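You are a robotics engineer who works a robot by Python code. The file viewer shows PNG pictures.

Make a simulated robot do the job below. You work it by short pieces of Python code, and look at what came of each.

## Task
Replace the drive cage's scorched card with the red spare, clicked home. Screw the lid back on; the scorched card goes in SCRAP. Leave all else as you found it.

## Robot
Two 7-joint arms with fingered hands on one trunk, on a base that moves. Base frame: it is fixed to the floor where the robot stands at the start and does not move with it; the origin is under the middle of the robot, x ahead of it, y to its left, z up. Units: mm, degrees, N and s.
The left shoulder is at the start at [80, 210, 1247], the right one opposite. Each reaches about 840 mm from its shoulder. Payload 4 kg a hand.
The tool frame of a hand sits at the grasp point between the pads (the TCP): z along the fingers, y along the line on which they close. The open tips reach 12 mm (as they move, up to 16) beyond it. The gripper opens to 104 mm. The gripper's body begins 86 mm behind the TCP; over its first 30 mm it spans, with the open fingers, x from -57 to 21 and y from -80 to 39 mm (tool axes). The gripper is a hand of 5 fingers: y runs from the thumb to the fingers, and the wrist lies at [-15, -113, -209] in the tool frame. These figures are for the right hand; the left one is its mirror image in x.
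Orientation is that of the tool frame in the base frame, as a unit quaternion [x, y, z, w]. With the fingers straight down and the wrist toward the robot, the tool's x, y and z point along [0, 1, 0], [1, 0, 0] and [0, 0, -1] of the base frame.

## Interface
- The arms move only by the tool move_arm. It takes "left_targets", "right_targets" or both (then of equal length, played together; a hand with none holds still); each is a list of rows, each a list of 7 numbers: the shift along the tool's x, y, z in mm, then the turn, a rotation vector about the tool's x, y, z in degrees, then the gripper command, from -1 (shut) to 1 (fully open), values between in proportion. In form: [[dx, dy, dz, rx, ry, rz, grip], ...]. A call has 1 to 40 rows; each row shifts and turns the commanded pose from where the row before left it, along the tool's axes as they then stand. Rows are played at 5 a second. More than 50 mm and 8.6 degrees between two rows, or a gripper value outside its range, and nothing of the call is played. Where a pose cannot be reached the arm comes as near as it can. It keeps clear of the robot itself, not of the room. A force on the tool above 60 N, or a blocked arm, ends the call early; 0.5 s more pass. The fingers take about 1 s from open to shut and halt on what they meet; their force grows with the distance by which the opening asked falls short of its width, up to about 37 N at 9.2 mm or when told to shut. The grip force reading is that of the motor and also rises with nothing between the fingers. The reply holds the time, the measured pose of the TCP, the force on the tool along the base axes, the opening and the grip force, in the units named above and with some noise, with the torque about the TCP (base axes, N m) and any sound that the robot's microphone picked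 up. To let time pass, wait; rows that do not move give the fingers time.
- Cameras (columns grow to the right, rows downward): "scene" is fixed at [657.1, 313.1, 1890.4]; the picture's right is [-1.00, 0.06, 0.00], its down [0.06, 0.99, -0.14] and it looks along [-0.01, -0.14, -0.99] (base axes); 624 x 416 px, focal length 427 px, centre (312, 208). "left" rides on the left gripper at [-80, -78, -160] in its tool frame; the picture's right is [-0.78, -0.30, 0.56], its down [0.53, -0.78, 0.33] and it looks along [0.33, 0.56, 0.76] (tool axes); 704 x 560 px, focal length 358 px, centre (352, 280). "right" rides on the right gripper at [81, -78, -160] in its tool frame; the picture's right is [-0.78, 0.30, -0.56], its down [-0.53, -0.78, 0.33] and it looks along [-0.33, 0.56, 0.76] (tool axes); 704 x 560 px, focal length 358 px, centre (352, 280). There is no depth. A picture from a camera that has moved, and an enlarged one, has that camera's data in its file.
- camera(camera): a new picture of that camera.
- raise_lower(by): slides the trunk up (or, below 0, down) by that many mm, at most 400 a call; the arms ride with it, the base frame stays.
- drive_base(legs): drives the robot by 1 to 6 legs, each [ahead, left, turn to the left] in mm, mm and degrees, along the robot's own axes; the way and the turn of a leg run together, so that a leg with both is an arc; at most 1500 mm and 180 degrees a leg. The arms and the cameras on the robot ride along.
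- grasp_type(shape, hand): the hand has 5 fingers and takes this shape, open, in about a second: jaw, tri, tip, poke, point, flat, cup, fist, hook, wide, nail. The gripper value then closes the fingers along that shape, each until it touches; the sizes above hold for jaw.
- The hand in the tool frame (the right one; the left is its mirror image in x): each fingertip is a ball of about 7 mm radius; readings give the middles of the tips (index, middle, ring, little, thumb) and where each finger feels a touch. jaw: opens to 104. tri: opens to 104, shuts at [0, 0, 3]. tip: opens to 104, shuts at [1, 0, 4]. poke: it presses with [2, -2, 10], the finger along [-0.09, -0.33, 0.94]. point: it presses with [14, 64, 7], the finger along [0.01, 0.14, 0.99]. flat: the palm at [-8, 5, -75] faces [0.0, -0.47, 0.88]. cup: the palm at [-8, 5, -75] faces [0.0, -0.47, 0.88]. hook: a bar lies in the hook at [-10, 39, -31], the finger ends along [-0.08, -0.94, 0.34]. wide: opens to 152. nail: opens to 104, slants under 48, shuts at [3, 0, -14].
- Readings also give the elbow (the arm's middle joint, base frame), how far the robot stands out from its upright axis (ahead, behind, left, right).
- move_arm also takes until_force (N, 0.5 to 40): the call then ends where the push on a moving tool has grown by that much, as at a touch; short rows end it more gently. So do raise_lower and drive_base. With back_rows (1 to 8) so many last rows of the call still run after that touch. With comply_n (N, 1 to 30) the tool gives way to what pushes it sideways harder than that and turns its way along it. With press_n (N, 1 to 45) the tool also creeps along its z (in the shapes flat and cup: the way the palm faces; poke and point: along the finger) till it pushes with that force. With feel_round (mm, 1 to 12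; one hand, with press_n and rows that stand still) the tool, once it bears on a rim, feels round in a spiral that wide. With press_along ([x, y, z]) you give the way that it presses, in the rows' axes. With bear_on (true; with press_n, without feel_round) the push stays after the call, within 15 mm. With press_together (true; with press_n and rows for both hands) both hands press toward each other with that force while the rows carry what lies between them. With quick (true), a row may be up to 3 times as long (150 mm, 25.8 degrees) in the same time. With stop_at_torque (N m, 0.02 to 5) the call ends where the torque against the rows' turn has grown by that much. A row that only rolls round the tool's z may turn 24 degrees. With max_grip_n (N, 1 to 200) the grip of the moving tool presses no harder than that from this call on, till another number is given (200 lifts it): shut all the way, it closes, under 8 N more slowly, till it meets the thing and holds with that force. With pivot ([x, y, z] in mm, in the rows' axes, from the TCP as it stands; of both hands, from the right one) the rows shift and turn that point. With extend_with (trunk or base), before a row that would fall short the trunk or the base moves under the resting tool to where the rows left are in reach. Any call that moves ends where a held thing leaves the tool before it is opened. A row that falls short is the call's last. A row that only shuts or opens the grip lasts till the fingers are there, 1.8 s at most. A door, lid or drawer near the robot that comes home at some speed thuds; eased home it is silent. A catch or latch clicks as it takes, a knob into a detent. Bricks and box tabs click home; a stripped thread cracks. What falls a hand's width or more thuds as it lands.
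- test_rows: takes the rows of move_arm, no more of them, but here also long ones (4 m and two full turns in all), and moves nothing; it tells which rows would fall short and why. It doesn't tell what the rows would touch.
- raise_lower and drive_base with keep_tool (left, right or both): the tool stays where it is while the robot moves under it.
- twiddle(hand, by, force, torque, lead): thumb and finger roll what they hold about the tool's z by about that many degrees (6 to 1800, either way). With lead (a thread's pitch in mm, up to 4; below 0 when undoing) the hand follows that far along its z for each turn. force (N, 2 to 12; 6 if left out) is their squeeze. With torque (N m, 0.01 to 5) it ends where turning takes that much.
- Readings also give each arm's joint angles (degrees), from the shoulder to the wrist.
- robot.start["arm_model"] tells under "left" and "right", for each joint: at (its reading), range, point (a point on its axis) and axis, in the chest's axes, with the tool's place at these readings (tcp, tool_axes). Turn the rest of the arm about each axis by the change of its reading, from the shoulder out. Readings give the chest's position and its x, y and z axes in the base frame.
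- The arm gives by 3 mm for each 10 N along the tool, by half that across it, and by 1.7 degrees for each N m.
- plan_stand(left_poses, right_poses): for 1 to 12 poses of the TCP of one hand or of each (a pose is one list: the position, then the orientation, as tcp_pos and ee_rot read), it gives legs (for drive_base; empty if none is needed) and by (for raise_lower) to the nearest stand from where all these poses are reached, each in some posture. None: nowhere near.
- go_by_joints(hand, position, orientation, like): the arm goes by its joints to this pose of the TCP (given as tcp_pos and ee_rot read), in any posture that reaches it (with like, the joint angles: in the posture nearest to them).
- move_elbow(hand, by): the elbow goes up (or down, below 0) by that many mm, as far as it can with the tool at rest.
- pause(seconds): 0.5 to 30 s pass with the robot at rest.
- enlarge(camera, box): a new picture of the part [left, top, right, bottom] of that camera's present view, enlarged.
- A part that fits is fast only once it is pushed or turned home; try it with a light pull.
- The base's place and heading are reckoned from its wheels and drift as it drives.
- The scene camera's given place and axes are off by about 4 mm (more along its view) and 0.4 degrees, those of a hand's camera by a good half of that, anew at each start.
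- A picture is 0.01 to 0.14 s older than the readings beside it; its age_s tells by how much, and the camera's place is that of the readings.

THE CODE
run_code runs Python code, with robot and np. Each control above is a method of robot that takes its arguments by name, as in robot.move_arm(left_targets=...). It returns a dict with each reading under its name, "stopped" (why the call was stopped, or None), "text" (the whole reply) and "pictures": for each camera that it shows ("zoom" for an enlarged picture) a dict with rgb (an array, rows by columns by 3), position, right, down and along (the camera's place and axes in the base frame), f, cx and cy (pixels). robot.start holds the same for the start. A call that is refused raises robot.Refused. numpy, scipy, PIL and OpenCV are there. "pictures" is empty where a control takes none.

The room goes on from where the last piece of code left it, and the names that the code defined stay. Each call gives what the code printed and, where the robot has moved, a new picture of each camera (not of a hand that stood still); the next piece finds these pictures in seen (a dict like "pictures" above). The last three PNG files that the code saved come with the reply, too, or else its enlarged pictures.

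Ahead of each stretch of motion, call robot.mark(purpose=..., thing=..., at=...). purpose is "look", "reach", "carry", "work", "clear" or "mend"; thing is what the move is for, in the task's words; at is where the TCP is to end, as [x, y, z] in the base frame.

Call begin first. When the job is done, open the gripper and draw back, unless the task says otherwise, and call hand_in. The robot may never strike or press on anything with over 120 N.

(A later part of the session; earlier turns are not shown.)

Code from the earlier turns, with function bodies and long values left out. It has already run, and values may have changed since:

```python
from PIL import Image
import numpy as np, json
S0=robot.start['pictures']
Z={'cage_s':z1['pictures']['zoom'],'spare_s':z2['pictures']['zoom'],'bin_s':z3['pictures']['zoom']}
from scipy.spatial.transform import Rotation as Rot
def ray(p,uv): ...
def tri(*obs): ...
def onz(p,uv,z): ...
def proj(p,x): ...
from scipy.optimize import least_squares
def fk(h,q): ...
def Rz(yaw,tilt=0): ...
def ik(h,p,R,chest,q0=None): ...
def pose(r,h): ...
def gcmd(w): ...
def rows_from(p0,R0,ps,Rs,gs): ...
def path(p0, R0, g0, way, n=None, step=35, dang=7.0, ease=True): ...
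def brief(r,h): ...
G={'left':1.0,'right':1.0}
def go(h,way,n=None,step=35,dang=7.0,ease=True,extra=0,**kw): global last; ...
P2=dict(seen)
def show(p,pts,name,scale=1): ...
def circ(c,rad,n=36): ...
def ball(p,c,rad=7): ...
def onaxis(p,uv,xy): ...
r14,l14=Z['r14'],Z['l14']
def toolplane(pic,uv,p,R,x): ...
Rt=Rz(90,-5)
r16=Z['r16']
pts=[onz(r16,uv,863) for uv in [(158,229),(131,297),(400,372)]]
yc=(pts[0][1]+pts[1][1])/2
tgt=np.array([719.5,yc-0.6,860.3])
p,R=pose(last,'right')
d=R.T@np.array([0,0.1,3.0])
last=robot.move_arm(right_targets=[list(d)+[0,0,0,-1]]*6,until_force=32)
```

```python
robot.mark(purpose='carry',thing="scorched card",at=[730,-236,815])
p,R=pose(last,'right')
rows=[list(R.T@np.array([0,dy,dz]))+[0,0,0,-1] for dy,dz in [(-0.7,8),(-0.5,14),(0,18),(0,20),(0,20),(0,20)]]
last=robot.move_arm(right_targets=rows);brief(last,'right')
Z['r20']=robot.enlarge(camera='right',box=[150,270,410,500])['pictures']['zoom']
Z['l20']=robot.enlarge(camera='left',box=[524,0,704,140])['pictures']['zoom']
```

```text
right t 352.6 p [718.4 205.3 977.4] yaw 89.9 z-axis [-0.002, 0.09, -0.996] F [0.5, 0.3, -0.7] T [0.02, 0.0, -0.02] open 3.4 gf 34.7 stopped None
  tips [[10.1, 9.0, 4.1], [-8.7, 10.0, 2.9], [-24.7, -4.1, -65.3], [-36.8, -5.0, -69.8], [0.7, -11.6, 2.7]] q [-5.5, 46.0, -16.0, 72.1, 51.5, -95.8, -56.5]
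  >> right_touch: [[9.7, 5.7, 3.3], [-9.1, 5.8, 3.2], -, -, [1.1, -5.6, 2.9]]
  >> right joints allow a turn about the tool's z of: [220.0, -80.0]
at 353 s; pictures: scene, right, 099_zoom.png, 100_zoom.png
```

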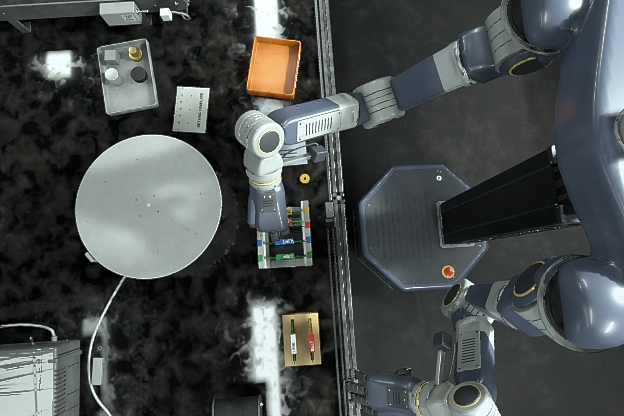

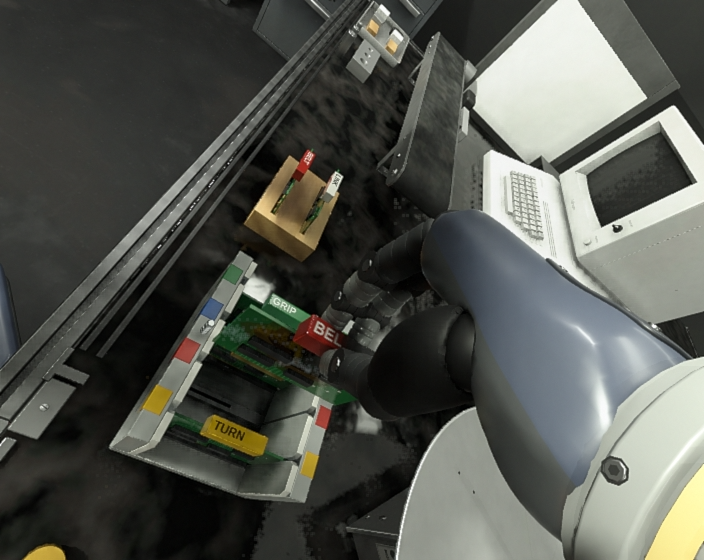

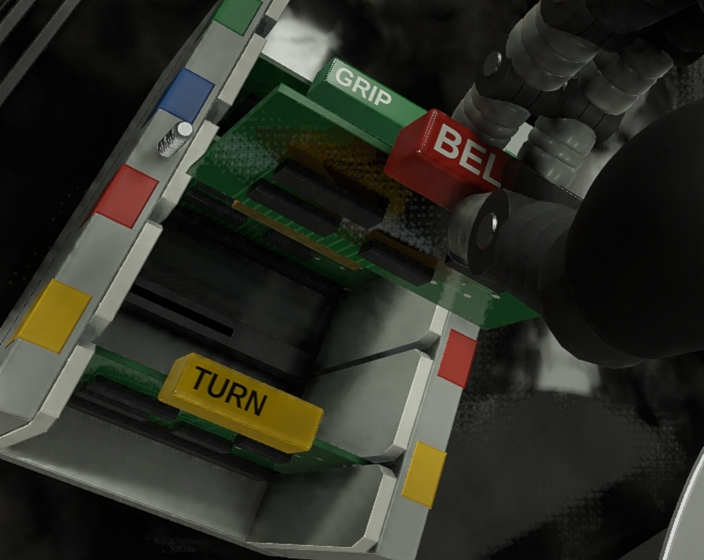

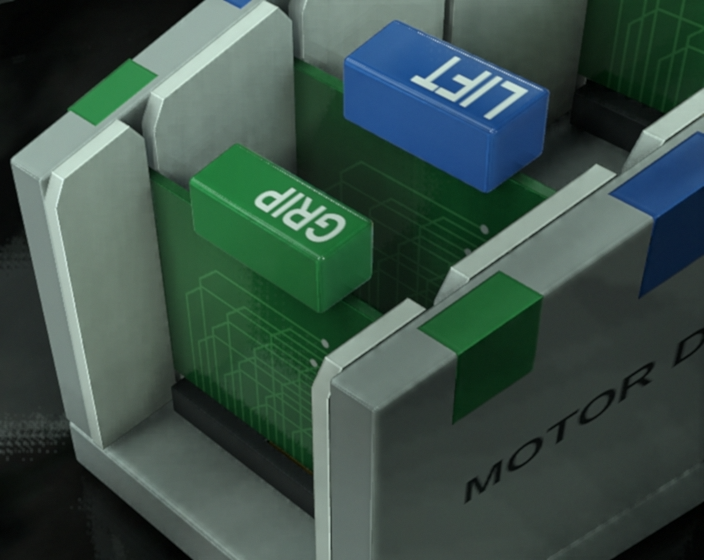

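```python
r20=Z['r20'];P20=dict(seen)
def onplane(pic,uv,p0,n):
    o,d=ray(pic,uv);return o+d*((np.array(p0)-o)@n)/(d@n)
p,R=pose(last,'right')
for n_,nm in [(np.array([0,1.,0]),'vertical'),(R[:,1],'tool')]:
    print(nm,[onplane(r20,uv,p+[0,-0.5,-2],n_) for uv in [(281,86),(190,170),(233,204),(360,268),(484,329)]])
print('slot near',onz(r20,(166,216),863.5),'far',onz(r20,(436,345),863.5))
print('socket',onz(r20,(131,291),775),onz(r20,(234,334),775))
# spare, from several views
l1=Z['l1']
print('spare tab -y far',tri((l1,(331,193)),(Z['spare_s'],(333,177))))
print('spare tab -y near',tri((l1,(349,218)),(Z['spare_s'],(352,176))))
print('spare tab +y near',tri((l1,(207,318)),(Z['spare_s'],(358,259))))
print('spare tab +y far',tri((l1,(191,291)),(Z['spare_s'],(338,260))))
print('card ends',tri((l1,(458,166)),(Z['spare_s'],(339,125))),tri((l1,(138,382)),(Z['spare_s'],(350,304))))
u=np.array([np.cos(np.radians(79.3)),np.sin(np.radians(79.3)),0]);BC=np.array([727.5,-249.5,0])
Rb=Rz(79.3,52);print(Rb.round(2))
Pb=BC+u*14+[0,0,822]
wayR=[(np.array([719,100,985.]),Rz(88,2),-1),(np.array([724,-90,960.]),Rz(84,20),-1),(np.array([729,-215,890.]),Rz(80,42),-1),(Pb+[0,0,12],Rb,-1)]
rowsR=path(p,R,-1,wayR,step=34)
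print(len(rowsR));print(robot.test_rows(right_targets=rowsR)['text'])
pl,Rl=pose(last,'left')
wayL=[(np.array([620,500,965.]),Rz(-50),gcmd(80)),(np.array([668,482,890.]),Rz(-90),gcmd(56))]
rowsL=path(pl,Rl,1,wayL,n=len(rowsR))
print(np.abs(np.array(rowsL)).max(0));print(robot.test_rows(left_targets=rowsL)['text'])
```

```text
vertical [array([667.4, 204.8, 962.2]), array([667.3, 204.8, 898.7]), array([682.8, 204.8, 891.5]), array([723.9, 204.8, 892.9]), array([767.6, 204.8, 895.4])]
tool [array([667.9, 206.4, 959.4]), array([670.1, 213.9, 876.1]), array([687.5, 214.7, 866. ]), array([732.7, 214.4, 868.2]), array([780.4, 214. , 872.1])]
slot near [672.1 203.3 863.5] far [769.3 205.  863.5]
socket [685.5 203.2 775. ] [727.7 204.7 775. ]
spare tab -y far (array([672.9, 460.9, 843.6]), array([0.2, 0.2]))
spare tab -y near (array([662. , 460.5, 845.9]), array([0.4, 0.4]))
spare tab +y near (array([661.4, 504.8, 845.5]), array([1.9, 1.9]))
spare tab +y far (array([672.8, 505.3, 843.2]), array([1.6, 1.6]))
card ends (array([667.8, 433.1, 829.7]), array([1., 1.])) (array([667.7, 532.7, 828.7]), array([1.6, 1.6]))
[[-1.   0.1 -0.1]
 [ 0.2  0.6 -0.8]
 [ 0.  -0.8 -0.6]]
15
every row is in reach
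right fingertips at the last pose, as now bent (base frame): [[723.0, -232.0, 826.0], [742.0, -234.0, 825.0], [766.0, -192.0, 878.0], [779.0, -191.0, 882.0], [730.0, -245.0, 842.0]]
[ 5.9 11.8 12.5  0.   0.   7.2  1. ]
every row is in reach
left fingertips at the last pose, as now bent (base frame): [[661.0, 423.0, 888.0], [678.0, 422.0, 887.0], [695.0, 421.0, 891.0], [710.0, 424.0, 910.0], [667.0, 540.0, 889.0]]
at 353 s; pictures: scene
```

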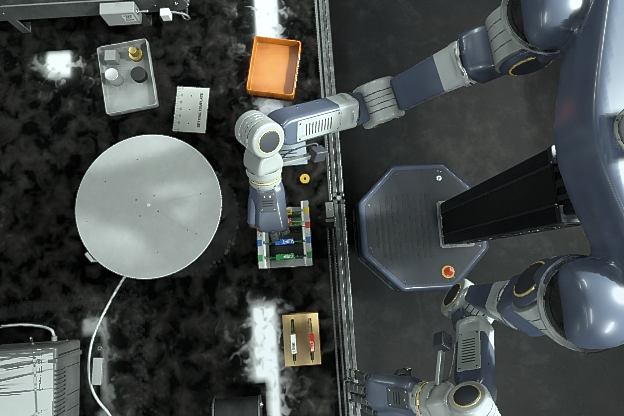

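```python
robot.mark(purpose='reach',thing="red spare card",at=[668,482,845])
last=robot.grasp_type(shape='tip',hand='left')
robot.mark(purpose='carry',thing="scorched card",at=[729,-240,811])
p,R=pose(last,'right');pl,Rl=pose(last,'left')
Rb=Rz(79.3,45);Pb=BC+u*10+[0,0,811]
wayR=[(np.array([719,100,985.]),Rz(88,2),-1),(np.array([724,-90,960.]),Rz(84,18),-1),(np.array([729,-215,890.]),Rz(80,38),-1),(Pb+[0,0,14],Rb,-1)]
rowsR=path(p,R,-1,wayR,step=34)
wayL=[(np.array([620,500,965.]),Rz(-50),gcmd(80)),(np.array([667.5,482,880.]),Rz(-90),gcmd(56))]
rowsL=path(pl,Rl,1,wayL,n=len(rowsR))
last=robot.move_arm(right_targets=rowsR,left_targets=rowsL);G['left']=gcmd(56);brief(last,'right');brief(last,'left')
Z['l21']=robot.enlarge(camera='left',box=[250,230,530,480])['pictures']['zoom']
Z['s21']=robot.enlarge(camera='scene',box=[242,195,326,275])['pictures']['zoom']
```

```text
right t 357.7 p [ 730.5 -239.7  826.9] yaw 79.7 z-axis [-0.124, -0.7, -0.703] F [-1.5, 0.8, -0.6] T [0.0, 0.02, -0.03] open 3.6 gf 34.5 stopped None
  tips [[7.9, 10.2, 4.4], [-9.1, 9.2, 3.0], [-24.7, -4.1, -65.3], [-36.8, -5.0, -69.8], [0.2, -10.3, 2.8]] q [39.5, 51.8, -58.0, 52.8, 33.8, -89.1, -76.9]
  >> right_touch: [[7.6, 5.0, 3.2], [-9.1, 4.7, 3.0], -, -, [0.1, -7.3, 2.6]]
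  >> left joints allow a turn about the tool's z of: [100.0, -180.0]
  >> right joints allow a turn about the tool's z of: [180.0, -40.0]
left t 357.7 p [665.3 480.4 880.1] yaw -90.0 z-axis [-0.002, -0.0, -1.0] F [0.0, 0.9, -0.3] T [0.01, -0.03, 0.04] open 55.7 gf 0.0 stopped None
  tips [[0.0, 34.0, 4.2], [9.1, -3.8, -47.6], [24.7, -6.6, -54.3], [36.7, -8.1, -61.4], [-0.4, -36.1, 3.1]] q [52.6, 40.6, -39.8, 69.9, 63.1, -108.1, -94.1]
  >> right_touch: [[7.6, 5.0, 3.2], [-9.1, 4.7, 3.0], -, -, [0.1, -7.3, 2.6]]
  >> left joints allow a turn about the tool's z of: [100.0, -180.0]
  >> right joints allow a turn about the tool's z of: [180.0, -40.0]
at 358 s; pictures: scene, right, left, 107_zoom.png, 108_zoom.png
```

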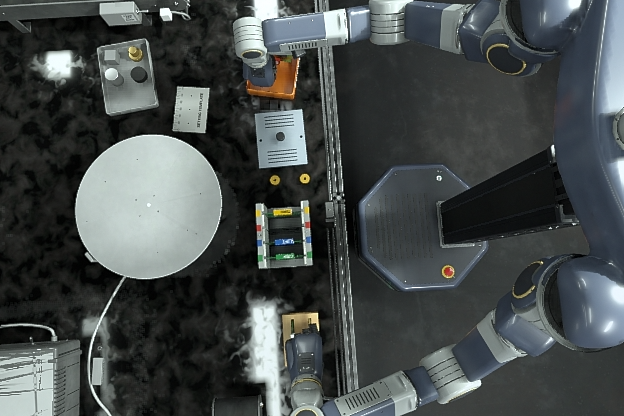

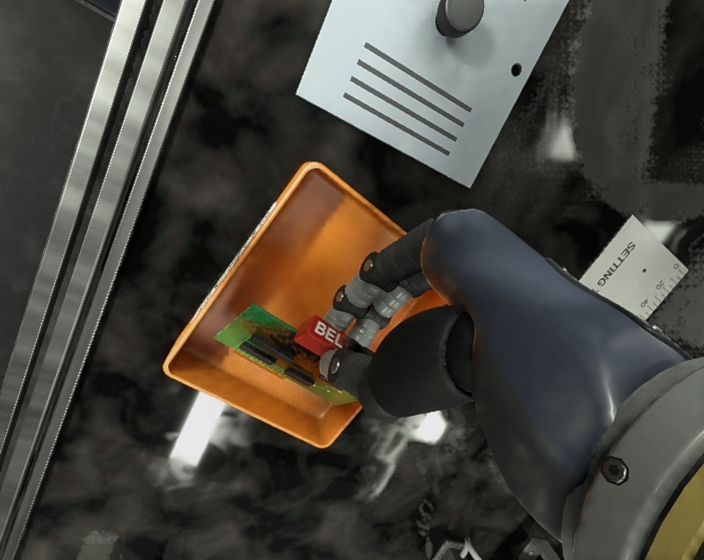

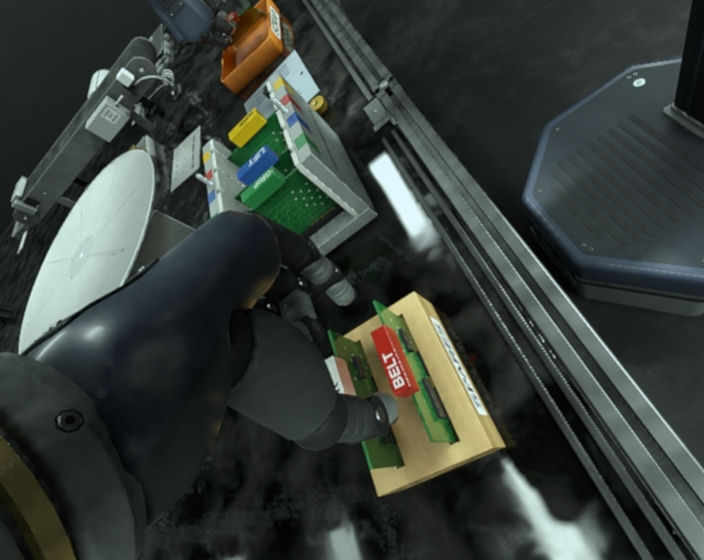

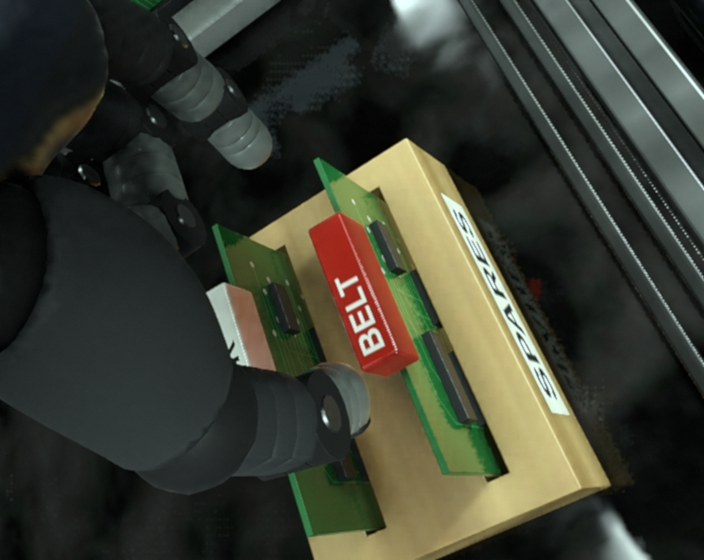

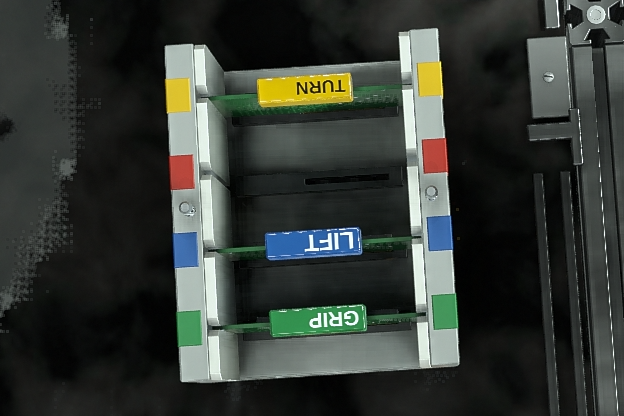

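```python
P21=dict(seen)
print('bin rim',[onz(P21['right'],uv,787) for uv in [(311,162),(164,369),(325,447)]])
R20=Rot.from_euler('z',-0.1,degrees=True).as_matrix()@Rz(90,-5.1);p20=np.array([718.4,205.3,977.4])
p,R=pose(last,'right')
for w in [(667.3,204.8,898.7),(767.6,204.8,897),(700,204.8,891.5)]: print(p+R@(R20.T@(np.array(w)-p20)))
d=R.T@np.array([0,0,-3.5])
last=robot.move_arm(right_targets=[list(d)+[0,0,0,-1]]*6,until_force=2.5);brief(last,'right')
```

```text
bin rim [array([ 677.4, -162.5,  787. ]), array([ 650.3, -312.4,  787. ]), array([ 772. , -335.6,  787. ])]
[ 669.6 -290.8  777.1]
[ 768.1 -309.7  776.1]
[ 700.8 -302.   772.6]
right t 359.2 p [ 733.7 -240.5  808.3] yaw 79.6 z-axis [-0.124, -0.702, -0.702] F [-0.1, 0.5, 1.3] T [-0.15, 0.02, 0.02] open 3.3 gf 35.4 stopped None
  tips [[9.1, 8.9, 4.3], [-10.8, 10.3, 4.3], [-24.7, -4.1, -65.3], [-36.8, -5.0, -69.8], [0.2, -10.3, 2.8]] q [38.0, 51.1, -58.1, 49.0, 33.3, -85.7, -77.4]
  >> right_touch: [[8.5, 5.1, 2.2], [-10.7, 6.3, 3.1], -, -, [0.2, -5.8, 3.4]]
  >> right joints allow a turn about the tool's z of: [180.0, -30.0]
at 359 s; pictures: scene, right
```

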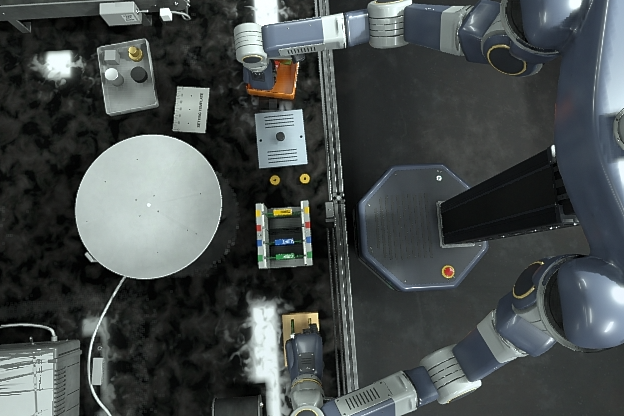

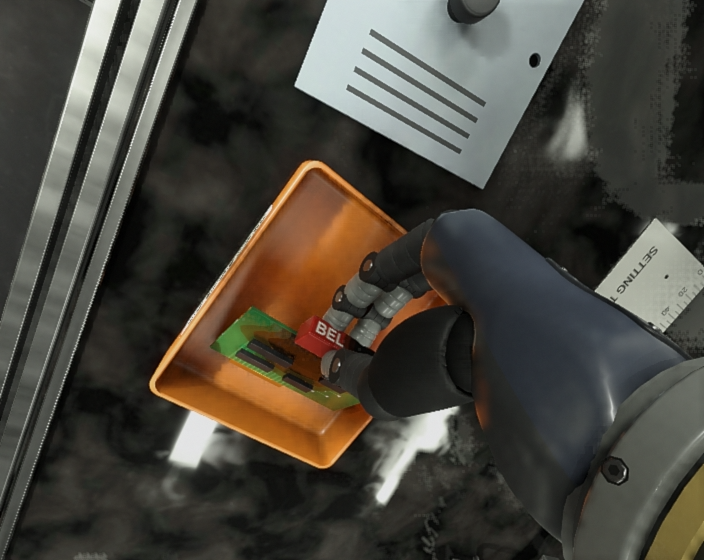

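```python
l21=Z['l21']
T=[tri((l1,a),(l21,b)) for a,b in [((331,193),(308,231)),((349,218),(339,211)),((207,318),(396,351)),((191,291),(361,372)),((229,341),(419,357)),((458,166),(317,158)),((138,382),(446,474))]]
for t in T: print(t)
zt=np.mean([t[0][2] for t in T[:4]]);print(zt)
for z in (zt,844):
    C=[onz(l21,uv,z) for uv in [(308,231),(339,211),(396,351),(361,372)]];print(np.array(C),np.mean(C,0))
pl,Rl=pose(last,'left')
print('tips proj',[proj(l21,pl+Rl@np.array(last['left_fingertips'][i])) for i in (0,4)])
show(l21,ball(l21,pl+Rl@np.array([0,34.6,4.0]))+ball(l21,pl+Rl@np.array([0,-36,2.8]),8.5),'a.png',1.3)
robot.mark(purpose='clear',thing="scorched card",at=[719,-52,815])
p,R=pose(last,'right')
last=robot.move_arm(right_targets=[[0,0,0,0,0,0,gcmd(24)]]);G['right']=gcmd(24)
r=go('right',[(p+R@np.array([0,0,-22.])+[0,0,2],R,gcmd(28)),(np.array([730,-190,868.]),Rz(72,36),gcmd(34)),(np.array([722,-100,862.]),Rz(46,12),gcmd(42)),(np.array([719.3,-51.5,812.]),Rz(30.6),gcmd(42))],step=30)
```

```text
(array([669.7, 460.2, 848.9]), array([0.5, 0.5]))
(array([659. , 460.1, 850. ]), array([0.2, 0.2]))
(array([658.4, 501.8, 850.4]), array([0.4, 0.4]))
(array([669.4, 502.2, 849.1]), array([0.8, 0.8]))
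(array([658.1, 502.1, 836.6]), array([0.7, 0.7]))
(array([665. , 432.3, 833.8]), array([0.2, 0.2]))
(array([664.7, 529.4, 834.1]), array([0.5, 0.5]))
849.6056813373661
[[669.9 460.3 849.6]
 [658.9 460.  849.6]
 [659.1 501.3 849.6]
 [670.  501.9 849.6]] [664.5 480.9 849.6]
[[672.4 457.4 844. ]
 [661.1 457.2 844. ]
 [661.2 499.7 844. ]
 [672.5 500.3 844. ]] [666.8 478.6 844. ]
tips proj [array([254.6, 156.3]), array([347., 417.])]
right t 363.4 p [721.  -51.7 812.6] yaw 30.1 z-axis [0.004, 0.002, -1.0] F [-1.1, 0.2, -0.7] T [-0.01, -0.01, 0.03] open 41.3 gf 0.1 stopped None
  tips [[8.5, 27.9, 4.1], [-9.0, 29.1, 4.2], [-25.1, -7.1, -55.6], [-37.2, -8.3, -61.6], [0.7, -28.6, 3.2]] q [45.5, 17.8, -41.5, 85.5, 33.3, -68.0, -36.7]
  >> right joints allow a turn about the tool's z of: [200.0, -150.0]
at 363 s; pictures: scene, right, a.png
```

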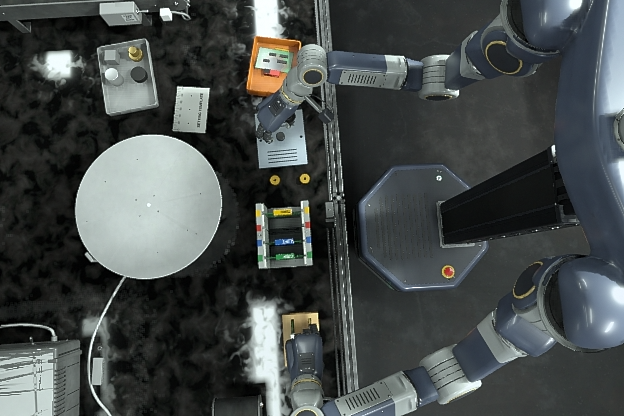

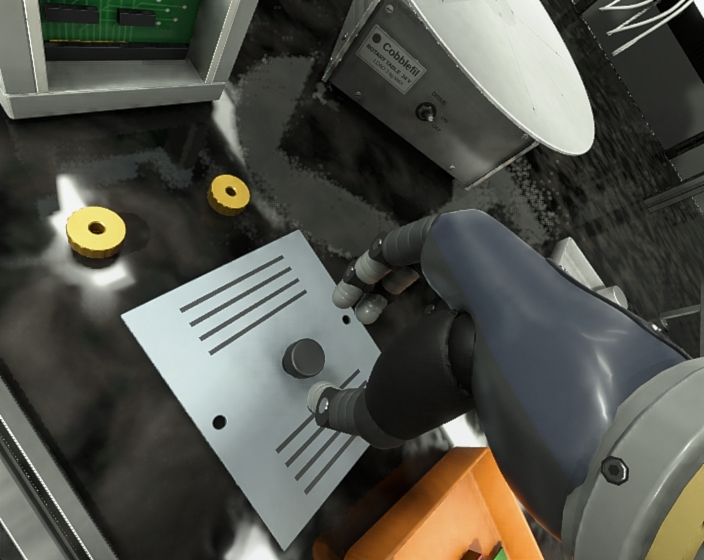

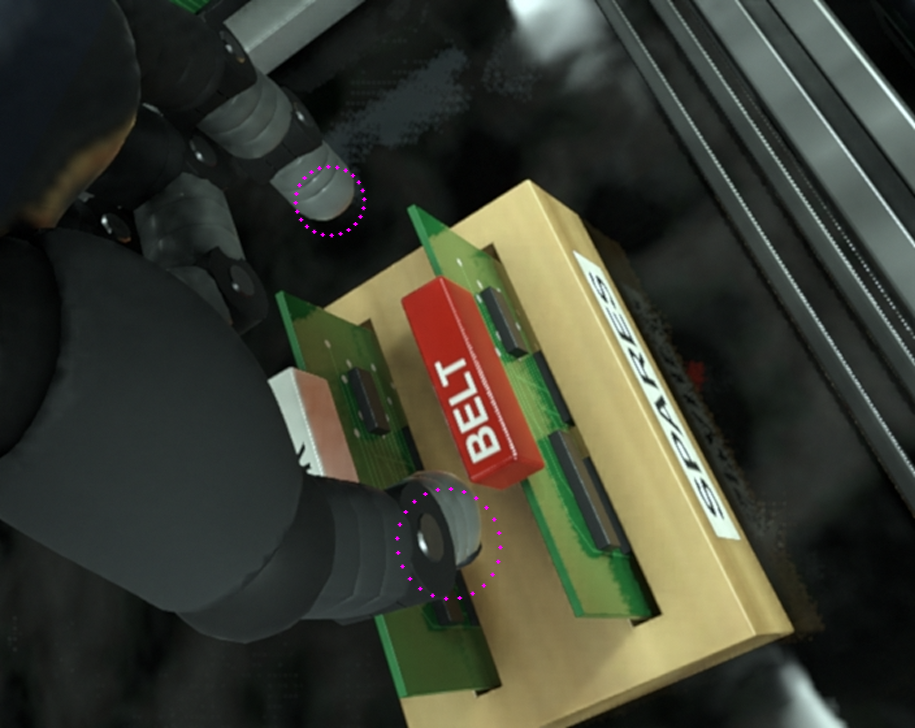

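```python
P22=dict(seen)
def crop(pic,box,sc,name=None,gamma=1.0):
    im=Image.fromarray(np.clip((pic['rgb']/255.)**gamma*255,0,255).astype(np.uint8)).crop(box);im=im.resize((im.width*sc,im.height*sc),Image.BICUBIC)
    q=dict(pic);q['rgb']=np.array(im);q['f']=pic['f']*sc;q['cx']=(pic['cx']-box[0])*sc;q['cy']=(pic['cy']-box[1])*sc
    if name: im.save(name)
    return q
a=np.clip((S0['right']['rgb']/255.)**0.6*255,0,255).astype(np.uint8);b=np.clip((S0['left']['rgb'][:,::-1]/255.)**0.6*255,0,255).astype(np.uint8)
box=(270,190,520,500)
im=np.hstack([np.array(Image.fromarray(x).crop(box).resize((750,930),Image.BICUBIC)) for x in (a,b)])
Image.fromarray(im).save('a.png')
c2=crop(P2['right'],(10,0,230,200),4,'b.png')
Z['l22']=robot.enlarge(camera='left',box=[290,260,430,440])['pictures']['zoom']
Image.fromarray(Z['l22']['rgb']).save('c.png')
```

```text
at 363 s; pictures: a.png, b.png, c.png
```

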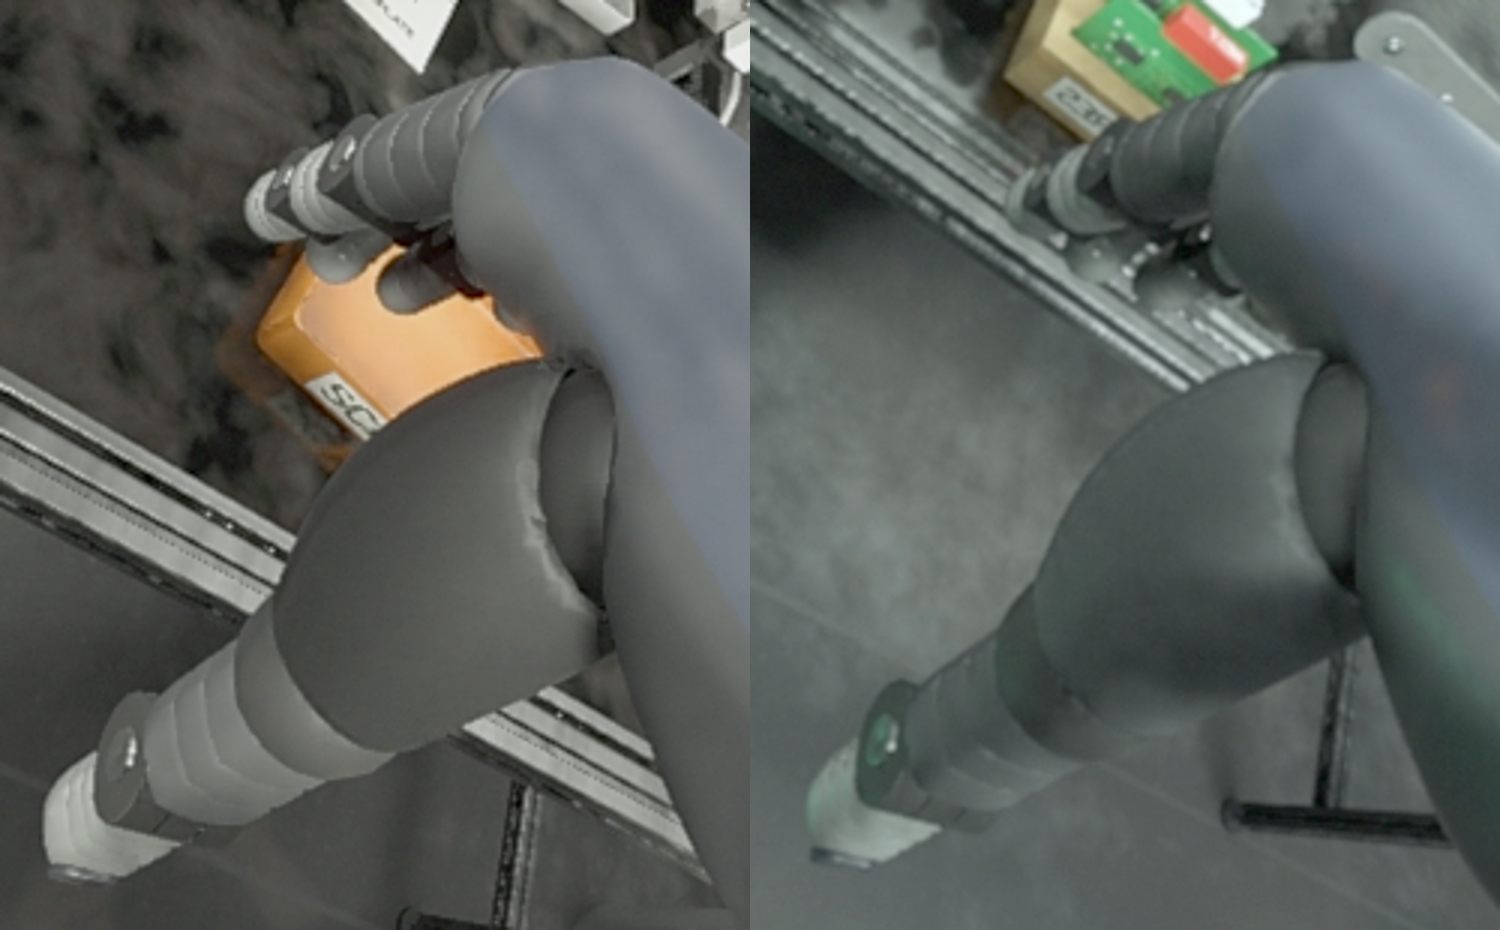

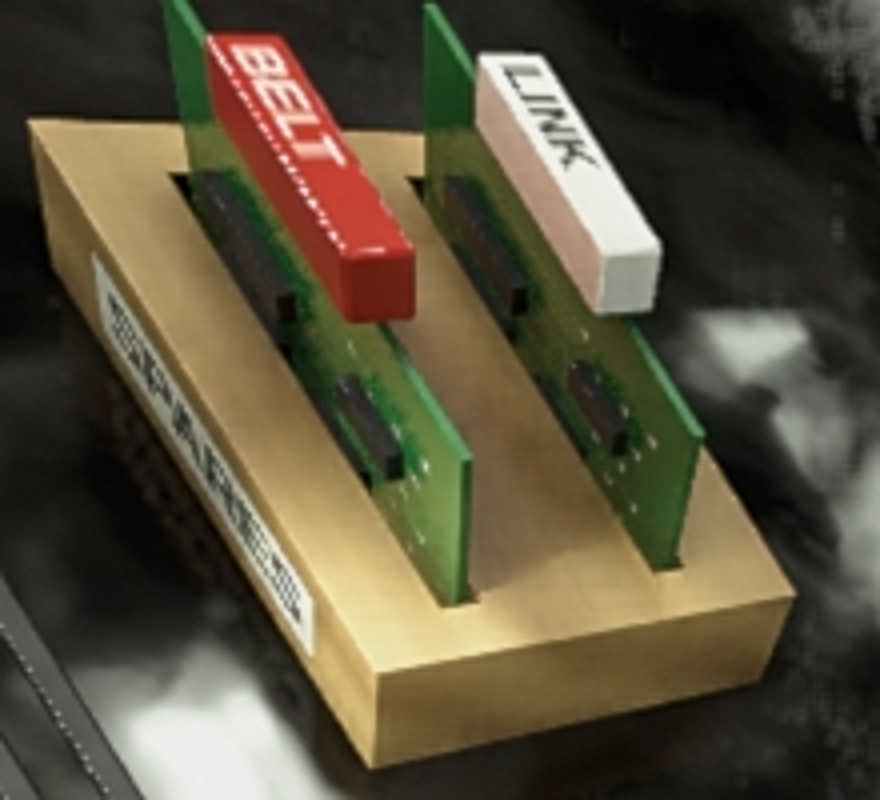

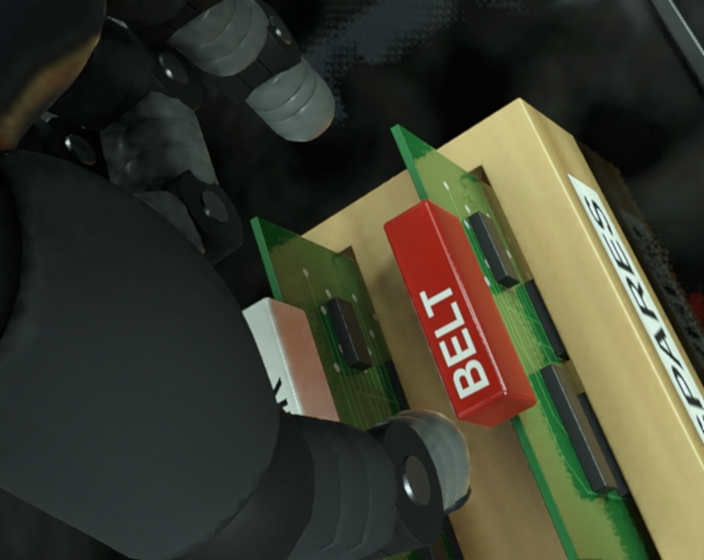

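```python
pr0,Rr0=pose(robot.start,'right');pl0,Rl0=pose(robot.start,'left')
obs=[]
def up(uv): return (270+uv[0]/3,190+uv[1]/3)
for a,b,x in [((128,749),(133,738),10),((80,878),(90,860),2),((343,152),(351,150),14),((245,205),(255,200),8),((600,58),(605,60),10),((570,368),(582,362),0),((398,312),(410,306),-28),((283,178),(291,176),13)]:
    t=toolplane(S0['right'],up(a),pr0,Rr0,x);t[0]*=-1
    ub=up(b);obs.append((S0['left'],(704-ub[0],ub[1]),pl0+Rl0@t,0.7))
# spare by right camera + scene
ss=dict(Z['spare_s']);ss['position']=ss['position']-np.array([0.7,2.2,0])
SP={}
for n,a,b in [('-y far',(414,249),(333,177)),('-y near',(341,251),(352,176)),('+y near',(209,35),(358,259)),('+y far',(279,35),(338,260)),('card -y',(468,459),(339,125)),('blk near',(377,674),(370,96)),('blk far',(796,595),(221,105))]:
    SP[n]=tri((c2,a),(ss,b));print(n,SP[n])
for n,a,b in [('-y far',(331,193),(308,231)),('-y near',(349,218),(339,211)),('+y near',(207,318),(396,351)),('+y far',(191,291),(361,372)),('card -y',(458,166),(317,158)),('blk near',(581,263),(407,138))]:
    obs.append((l1,a,SP[n][0],2.0));obs.append((l21,b,SP[n][0],2.0))
for uv,x in [((359,228),(698,282,863)),((407,198),(698,270.8,863)),((286,128),(742,270.8,863)),((511,118),(698,246,863)),((427,17),(742,234.8,863))]: obs.append((l14,uv,np.array(x,float),2.0))
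obs+=[(Z['l1c'],(176,111),np.array([786.6,301.3,866.5]),2.0),(Z['l1c'],(462,305),np.array([653.5,301.2,866.5]),2.0)]
def corr(pic,d):
    q=dict(pic);B=np.array([pic['right'],pic['down'],pic['along']]).T
    q['position']=np.array(pic['position'])+B@d[:3];B=B@Rot.from_rotvec(np.radians(d[3:])).as_matrix()
    q['right'],q['down'],q['along']=B.T;return q
def res(d):
    out=list(d[:3]/2.5)+list(d[3:]/0.3)
    for pic,uv,x,sg in obs:
        q=corr(pic,d);o,dd=ray(q,uv);v=x-o;e=v-dd*(v@dd);out+=[e@q['right']/sg,e@q['down']/sg]
    return np.array(out)
sol=least_squares(res,np.zeros(6));DL=sol.x;print('DL',np.round(DL,2).tolist(),np.sqrt(np.mean(sol.fun**2)),np.sqrt(np.mean(res(np.zeros(6))**2)))
q21=corr(l21,DL);q1=corr(l1,DL)
T=[tri((q1,a),(q21,b)) for a,b in [((331,193),(308,231)),((349,218),(339,211)),((207,318),(396,351)),((191,291),(361,372)),((229,341),(419,357)),((458,166),(317,158)),((138,382),(446,474))]]
for t in T: print(t)
for z in (843,846):
    C=[onz(q21,uv,z) for uv in [(308,231),(339,211),(396,351),(361,372)]];print(np.array(C),np.mean(C,0),np.linalg.norm(onz(q21,(317,158),z-15)-onz(q21,(446,474),z-15)))
print(pose(last,'left')[0])
show(q21,ball(q21,pl+Rl@np.array([0,34.6,4.0]))+ball(q21,pl+Rl@np.array([0,-36,2.8]),8.5),'a.png',1.3) if False else None
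pl,Rl=pose(last,'left')
show(q21,ball(q21,pl+Rl@np.array([0,34.6,4.0]))+ball(q21,pl+Rl@np.array([0,-36,2.8]),8.5),'a.png',1.3)
```

```text
-y far (array([671. , 459.3, 846.6]), array([1.4, 1.4]))
-y near (array([660. , 459.5, 846.1]), array([1.5, 1.5]))
+y near (array([660.5, 505.1, 843.1]), array([0.3, 0.3]))
+y far (array([671.4, 505.1, 843.9]), array([0.8, 0.8]))
card -y (array([666.7, 432.3, 829.1]), array([0.7, 0.7]))
blk near (array([647.5, 421.2, 785.2]), array([0.5, 0.5]))
blk far (array([737.9, 421.6, 784.7]), array([0.9, 0.9]))
DL [0.51, 3.55, -1.29, 0.08, 0.03, -0.21] 0.7327580768072857 2.0064114970108116
(array([672.5, 460.9, 842. ]), array([1.3, 1.3]))
(array([661.4, 460.7, 843.1]), array([0.6, 0.6]))
(array([661.1, 503.5, 842.6]), array([1.1, 1.1]))
(array([672.5, 504. , 841.3]), array([1.6, 1.6]))
(array([660.8, 503.8, 828.4]), array([1.4, 1.4]))
(array([667.4, 432.3, 826.8]), array([1., 1.]))
(array([667.8, 532. , 825.1]), array([1.2, 1.2]))
[[673.3 460.6 843. ]
 [662.  460.3 843. ]
 [662.  502.9 843. ]
 [673.3 503.6 843. ]] [667.7 481.9 843. ] 99.45403627499391
[[672.  462.1 846. ]
 [660.8 461.8 846. ]
 [660.9 503.8 846. ]
 [672.  504.4 846. ]] [666.4 483.  846. ] 98.042115419627
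[664.2 481.1 881. ]
at 363 s; pictures: a.png
```

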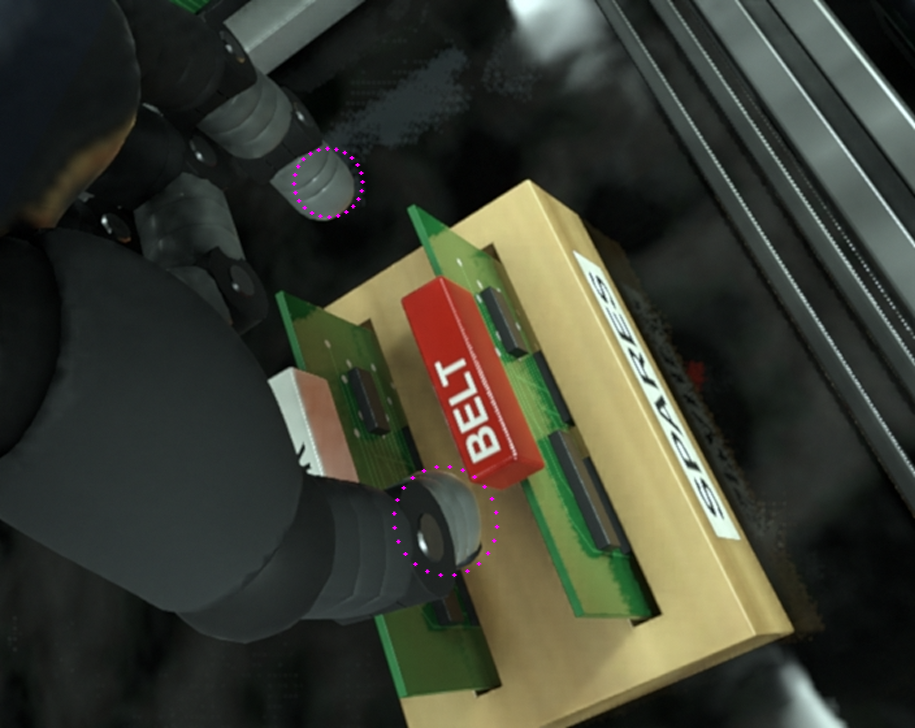

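```python
q22=corr(Z['l22'],DL)
C=[onz(q22,uv,842.5) for uv in [(384,224),(427,200),(505,389),(459,419)]];c=np.mean(C,0);print(np.array(C),c)
robot.mark(purpose='reach',thing="red spare card",at=[c[0],c[1],840.5])
c[1]-=0.5
r=go('left',[(np.array([c[0],c[1],856]),Rz(-90.2),gcmd(54)),(np.array([c[0],c[1],840.8]),Rz(-90.2),gcmd(54))],n=5,until_force=4)
Z['l23']=robot.enlarge(camera='left',box=[290,260,450,420])['pictures']['zoom']
```

```text
[[672.5 460.2 842.5]
 [661.4 460.6 842.5]
 [661.2 502.7 842.5]
 [672.1 503.7 842.5]] [666.8 481.8 842.5]
left t 365.4 p [669.2 482.2 840.2] yaw -90.0 z-axis [-0.002, -0.002, -1.0] F [0.1, 0.3, 1.4] T [0.01, 0.04, 0.0] open 54.8 gf 0.2 stopped None
  tips [[0.2, 34.6, 4.2], [9.1, -3.8, -47.6], [24.7, -6.6, -54.3], [36.7, -8.1, -61.4], [0.2, -35.2, 3.0]] q [52.6, 39.6, -42.7, 63.9, 62.3, -102.5, -98.9]
  >> left_touch: [[-2.9, 37.6, 11.1], -, -, -, -]
  >> left joints allow a turn about the tool's z of: [100.0, -200.0]
at 365 s; pictures: scene, left, 117_zoom.png
```

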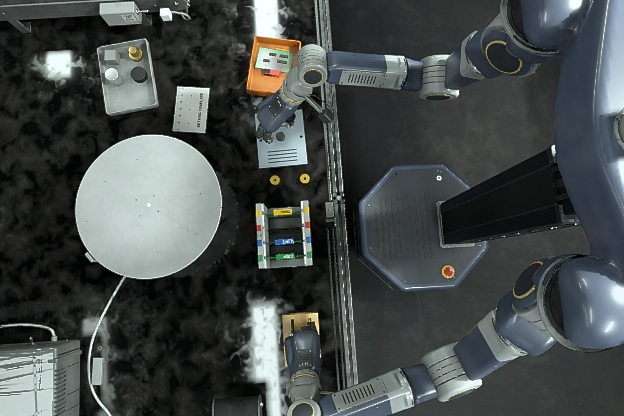

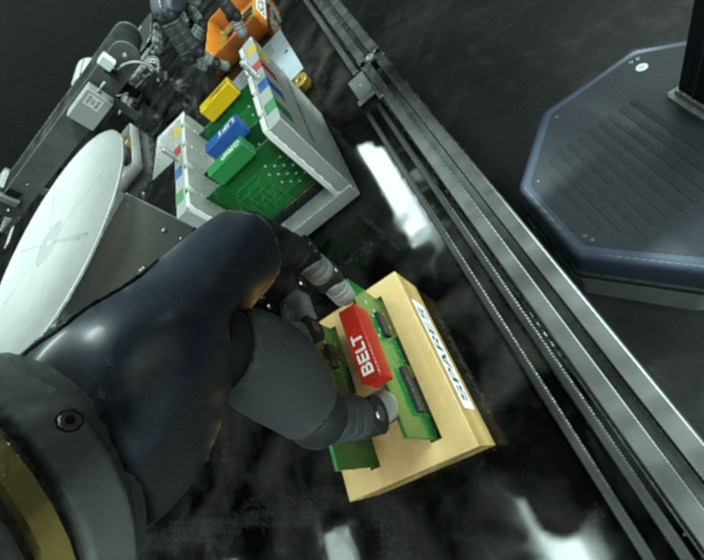

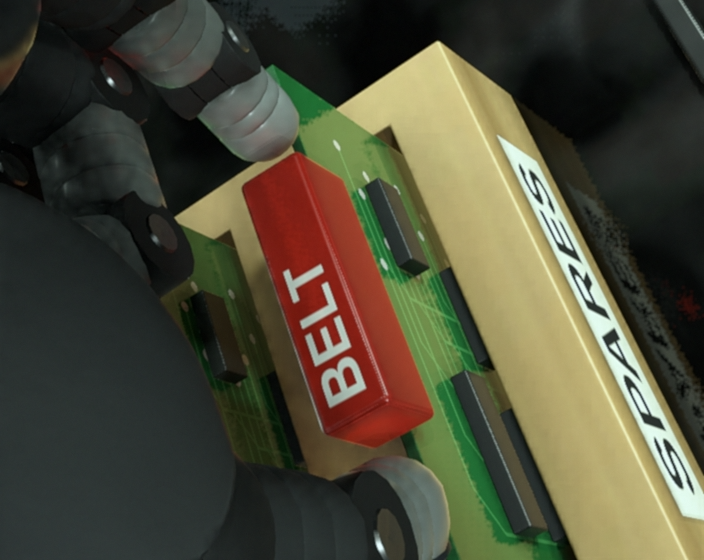

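```python
q23=corr(Z['l23'],DL)
for z in (843,844.5):
    C=[onz(q23,uv,z) for uv in [(241,188),(299,151),(388,399),(326,435)]];c=np.mean(C,0);print(np.array(C),c)
p,R=pose(last,'left')
c=np.mean([onz(q23,uv,844) for uv in [(241,188),(299,151),(388,399),(326,435)]],0)
tgt=np.array([(c[0]+666.3)/2,c[1]-0.4,841.3]);print(tgt)
d=R.T@(tgt-p)
last=robot.move_arm(left_targets=[list(d)+[0,0,0,gcmd(54)]]);brief(last,'left')
```

```text
[[673.9 461.  843. ]
 [661.9 461.1 843. ]
 [662.2 503.8 843. ]
 [673.3 504.  843. ]] [667.8 482.5 843. ]
[[673.1 461.9 844.5]
 [661.2 462.1 844.5]
 [661.5 504.3 844.5]
 [672.5 504.5 844.5]] [667.1 483.2 844.5]
[666.8 482.6 841.3]
left t 366.0 p [668.4 481.6 840.7] yaw -90.0 z-axis [-0.002, -0.0, -1.0] F [0.2, -0.7, -0.4] T [0.03, 0.0, -0.02] open 55.1 gf 0.2 stopped None
  tips [[0.2, 34.6, 4.2], [9.1, -3.8, -47.6], [24.7, -6.6, -54.3], [36.7, -8.1, -61.4], [0.2, -35.2, 3.0]] q [53.0, 39.2, -42.7, 64.8, 62.2, -102.8, -98.7]
  >> left joints allow a turn about the tool's z of: [100.0, -200.0]
at 366 s; pictures: scene
```

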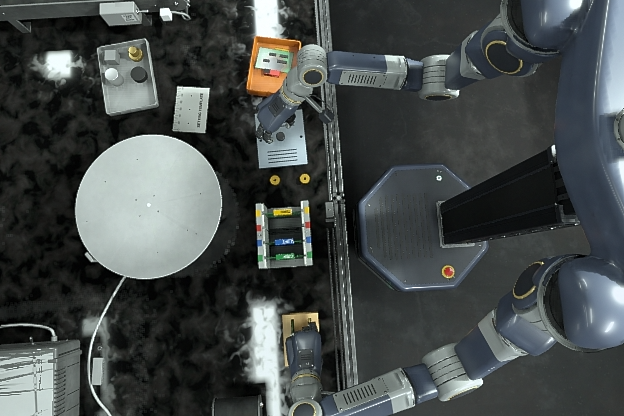

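```python
rr=robot.enlarge(camera='left',box=[290,260,450,420]);Z['l24']=rr['pictures']['zoom']
print(Z['l24']['position'],Z['l23']['position'])
q24=corr(Z['l24'],DL)
pl,Rl=pose(last,'left')
show(q24,ball(q24,pl+Rl@np.array([0,34.6,4.0]))+ball(q24,pl+Rl@np.array([0,-35.5,2.8]),8)+[pl+Rl@np.array([x,y,-3.2]) for x in (-5.7,5.7) for y in np.linspace(-21.5,21.5,9)],'a.png',1.3)
```

```text
[ 586.5  557.3 1001.7] [ 589.4  558.1 1000.7]
at 366 s; pictures: a.png
```

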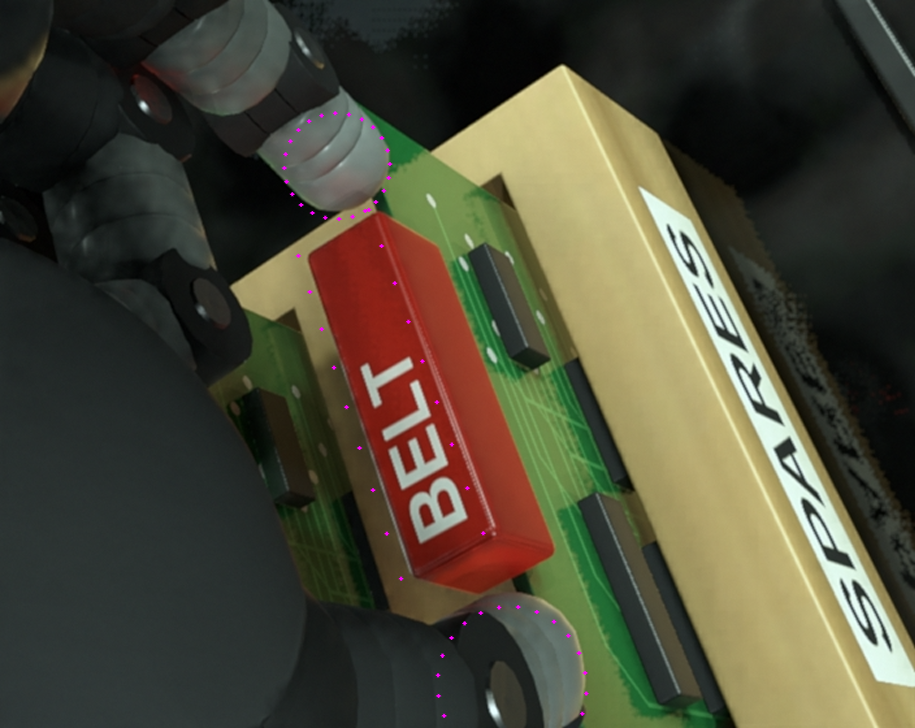

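```python
last=robot.move_arm(left_targets=[[0,0,0,0,0,0,-1]],max_grip_n=28);G['left']=-1;brief(last,'left')
Z['l25']=robot.enlarge(camera='left',box=[290,240,490,480])['pictures']['zoom']
robot.mark(purpose='carry',thing="red spare card",at=[720,204.5,862])
last=robot.move_arm(left_targets=[[0,0,-d,0,0,0,-1] for d in (5,10,15,20,20)]);brief(last,'left')
Z['l26']=robot.enlarge(camera='left',box=[290,240,490,480])['pictures']['zoom']
```

```text
left t 367.1 p [668.8 482.1 840.9] yaw -90.0 z-axis [-0.002, -0.0, -1.0] F [0.4, -0.2, 1.7] T [-0.06, -0.01, 0.02] open 39.5 gf 27.7 stopped None
  tips [[-5.2, 25.3, 4.4], [8.9, -4.1, -50.2], [25.0, -6.8, -58.5], [35.5, -7.9, -64.3], [-0.4, -26.0, 2.9]] q [53.0, 39.2, -42.7, 64.8, 62.2, -102.9, -98.7]
  >> left_touch: [[-5.9, 20.8, 3.7], -, -, -, [-0.7, -23.1, 2.7]]
  >> left joints allow a turn about the tool's z of: [100.0, -200.0]
left t 368.7 p [666.1 480.5 911.6] yaw -90.0 z-axis [-0.002, -0.0, -1.0] F [0.2, -0.4, -0.6] T [-0.02, -0.02, -0.03] open 33.3 gf 27.7 stopped None
  tips [[-1.4, 24.8, 4.1], [8.7, -3.4, -57.9], [25.1, -4.9, -64.5], [36.4, -6.4, -70.0], [-0.6, -27.0, 2.8]] q [54.5, 44.3, -43.1, 72.5, 68.4, -109.4, -89.4]
  >> left_touch: [[-1.2, 21.7, 4.0], -, -, -, [0.2, -22.7, 2.5]]
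  >> left joints allow a turn about the tool's z of: [100.0, -170.0]
at 369 s; pictures: scene, left, 123_zoom.png, 125_zoom.png
```

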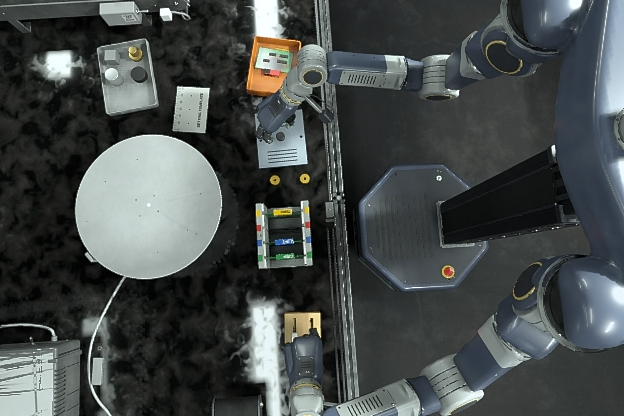

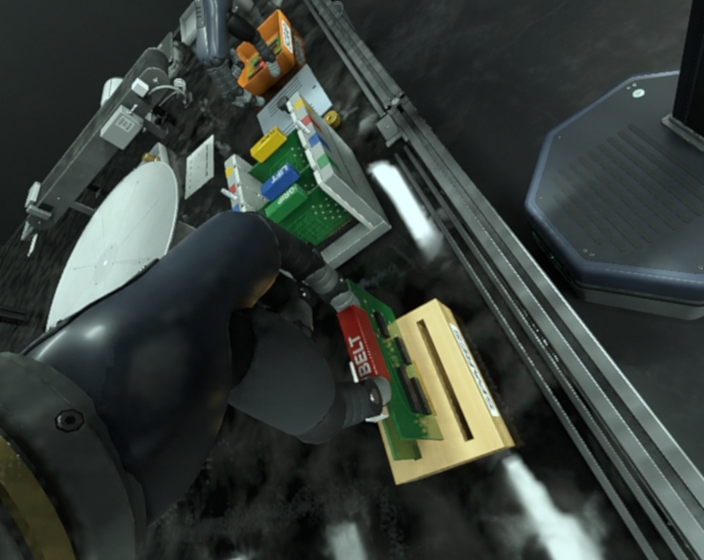

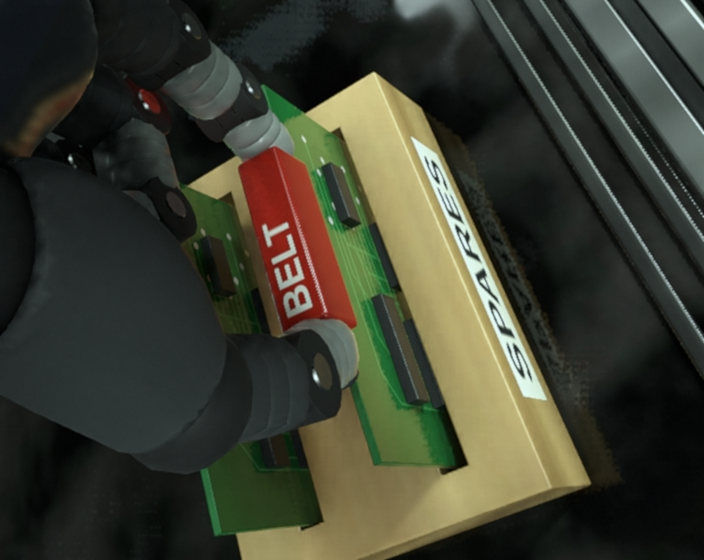

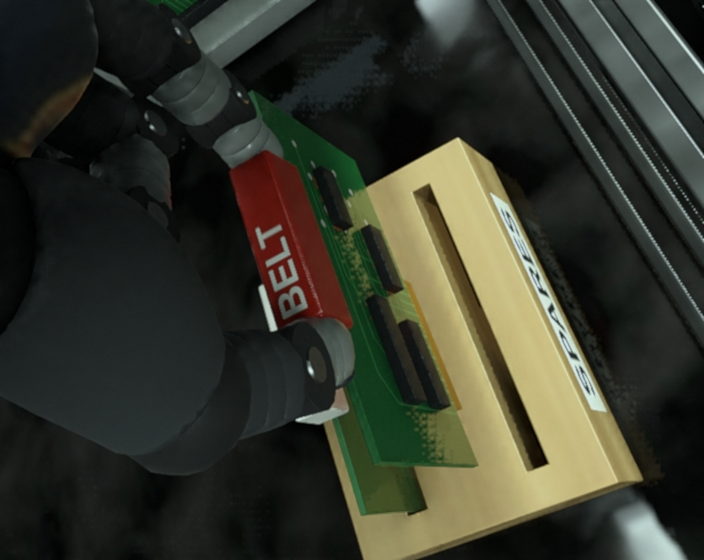

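```python
P26=dict(seen)
Z['l26b']=robot.enlarge(camera='left',box=[310,265,460,455])['pictures']['zoom']
Z['l26c']=robot.enlarge(camera='left',box=[315,270,385,330])['pictures']['zoom']
Z['s26']=robot.enlarge(camera='scene',box=[252,290,356,390])['pictures']['zoom']
Image.fromarray(crop(Z['l26b'],(0,0,704,560),1,gamma=0.7)['rgb']).resize((1408,1120),Image.BICUBIC).save('a.png')
Image.fromarray(crop(Z['l26c'],(0,0,704,560),1,gamma=0.7)['rgb']).save('b.png')
Image.fromarray(Z['s26']['rgb']).save('c.png')
print(Z['l26b']['f'],Z['l26b']['cx'],Z['l26b']['cy'])
```

```text
1054.0 254.7 44.2
at 369 s; pictures: a.png, b.png, c.png
```

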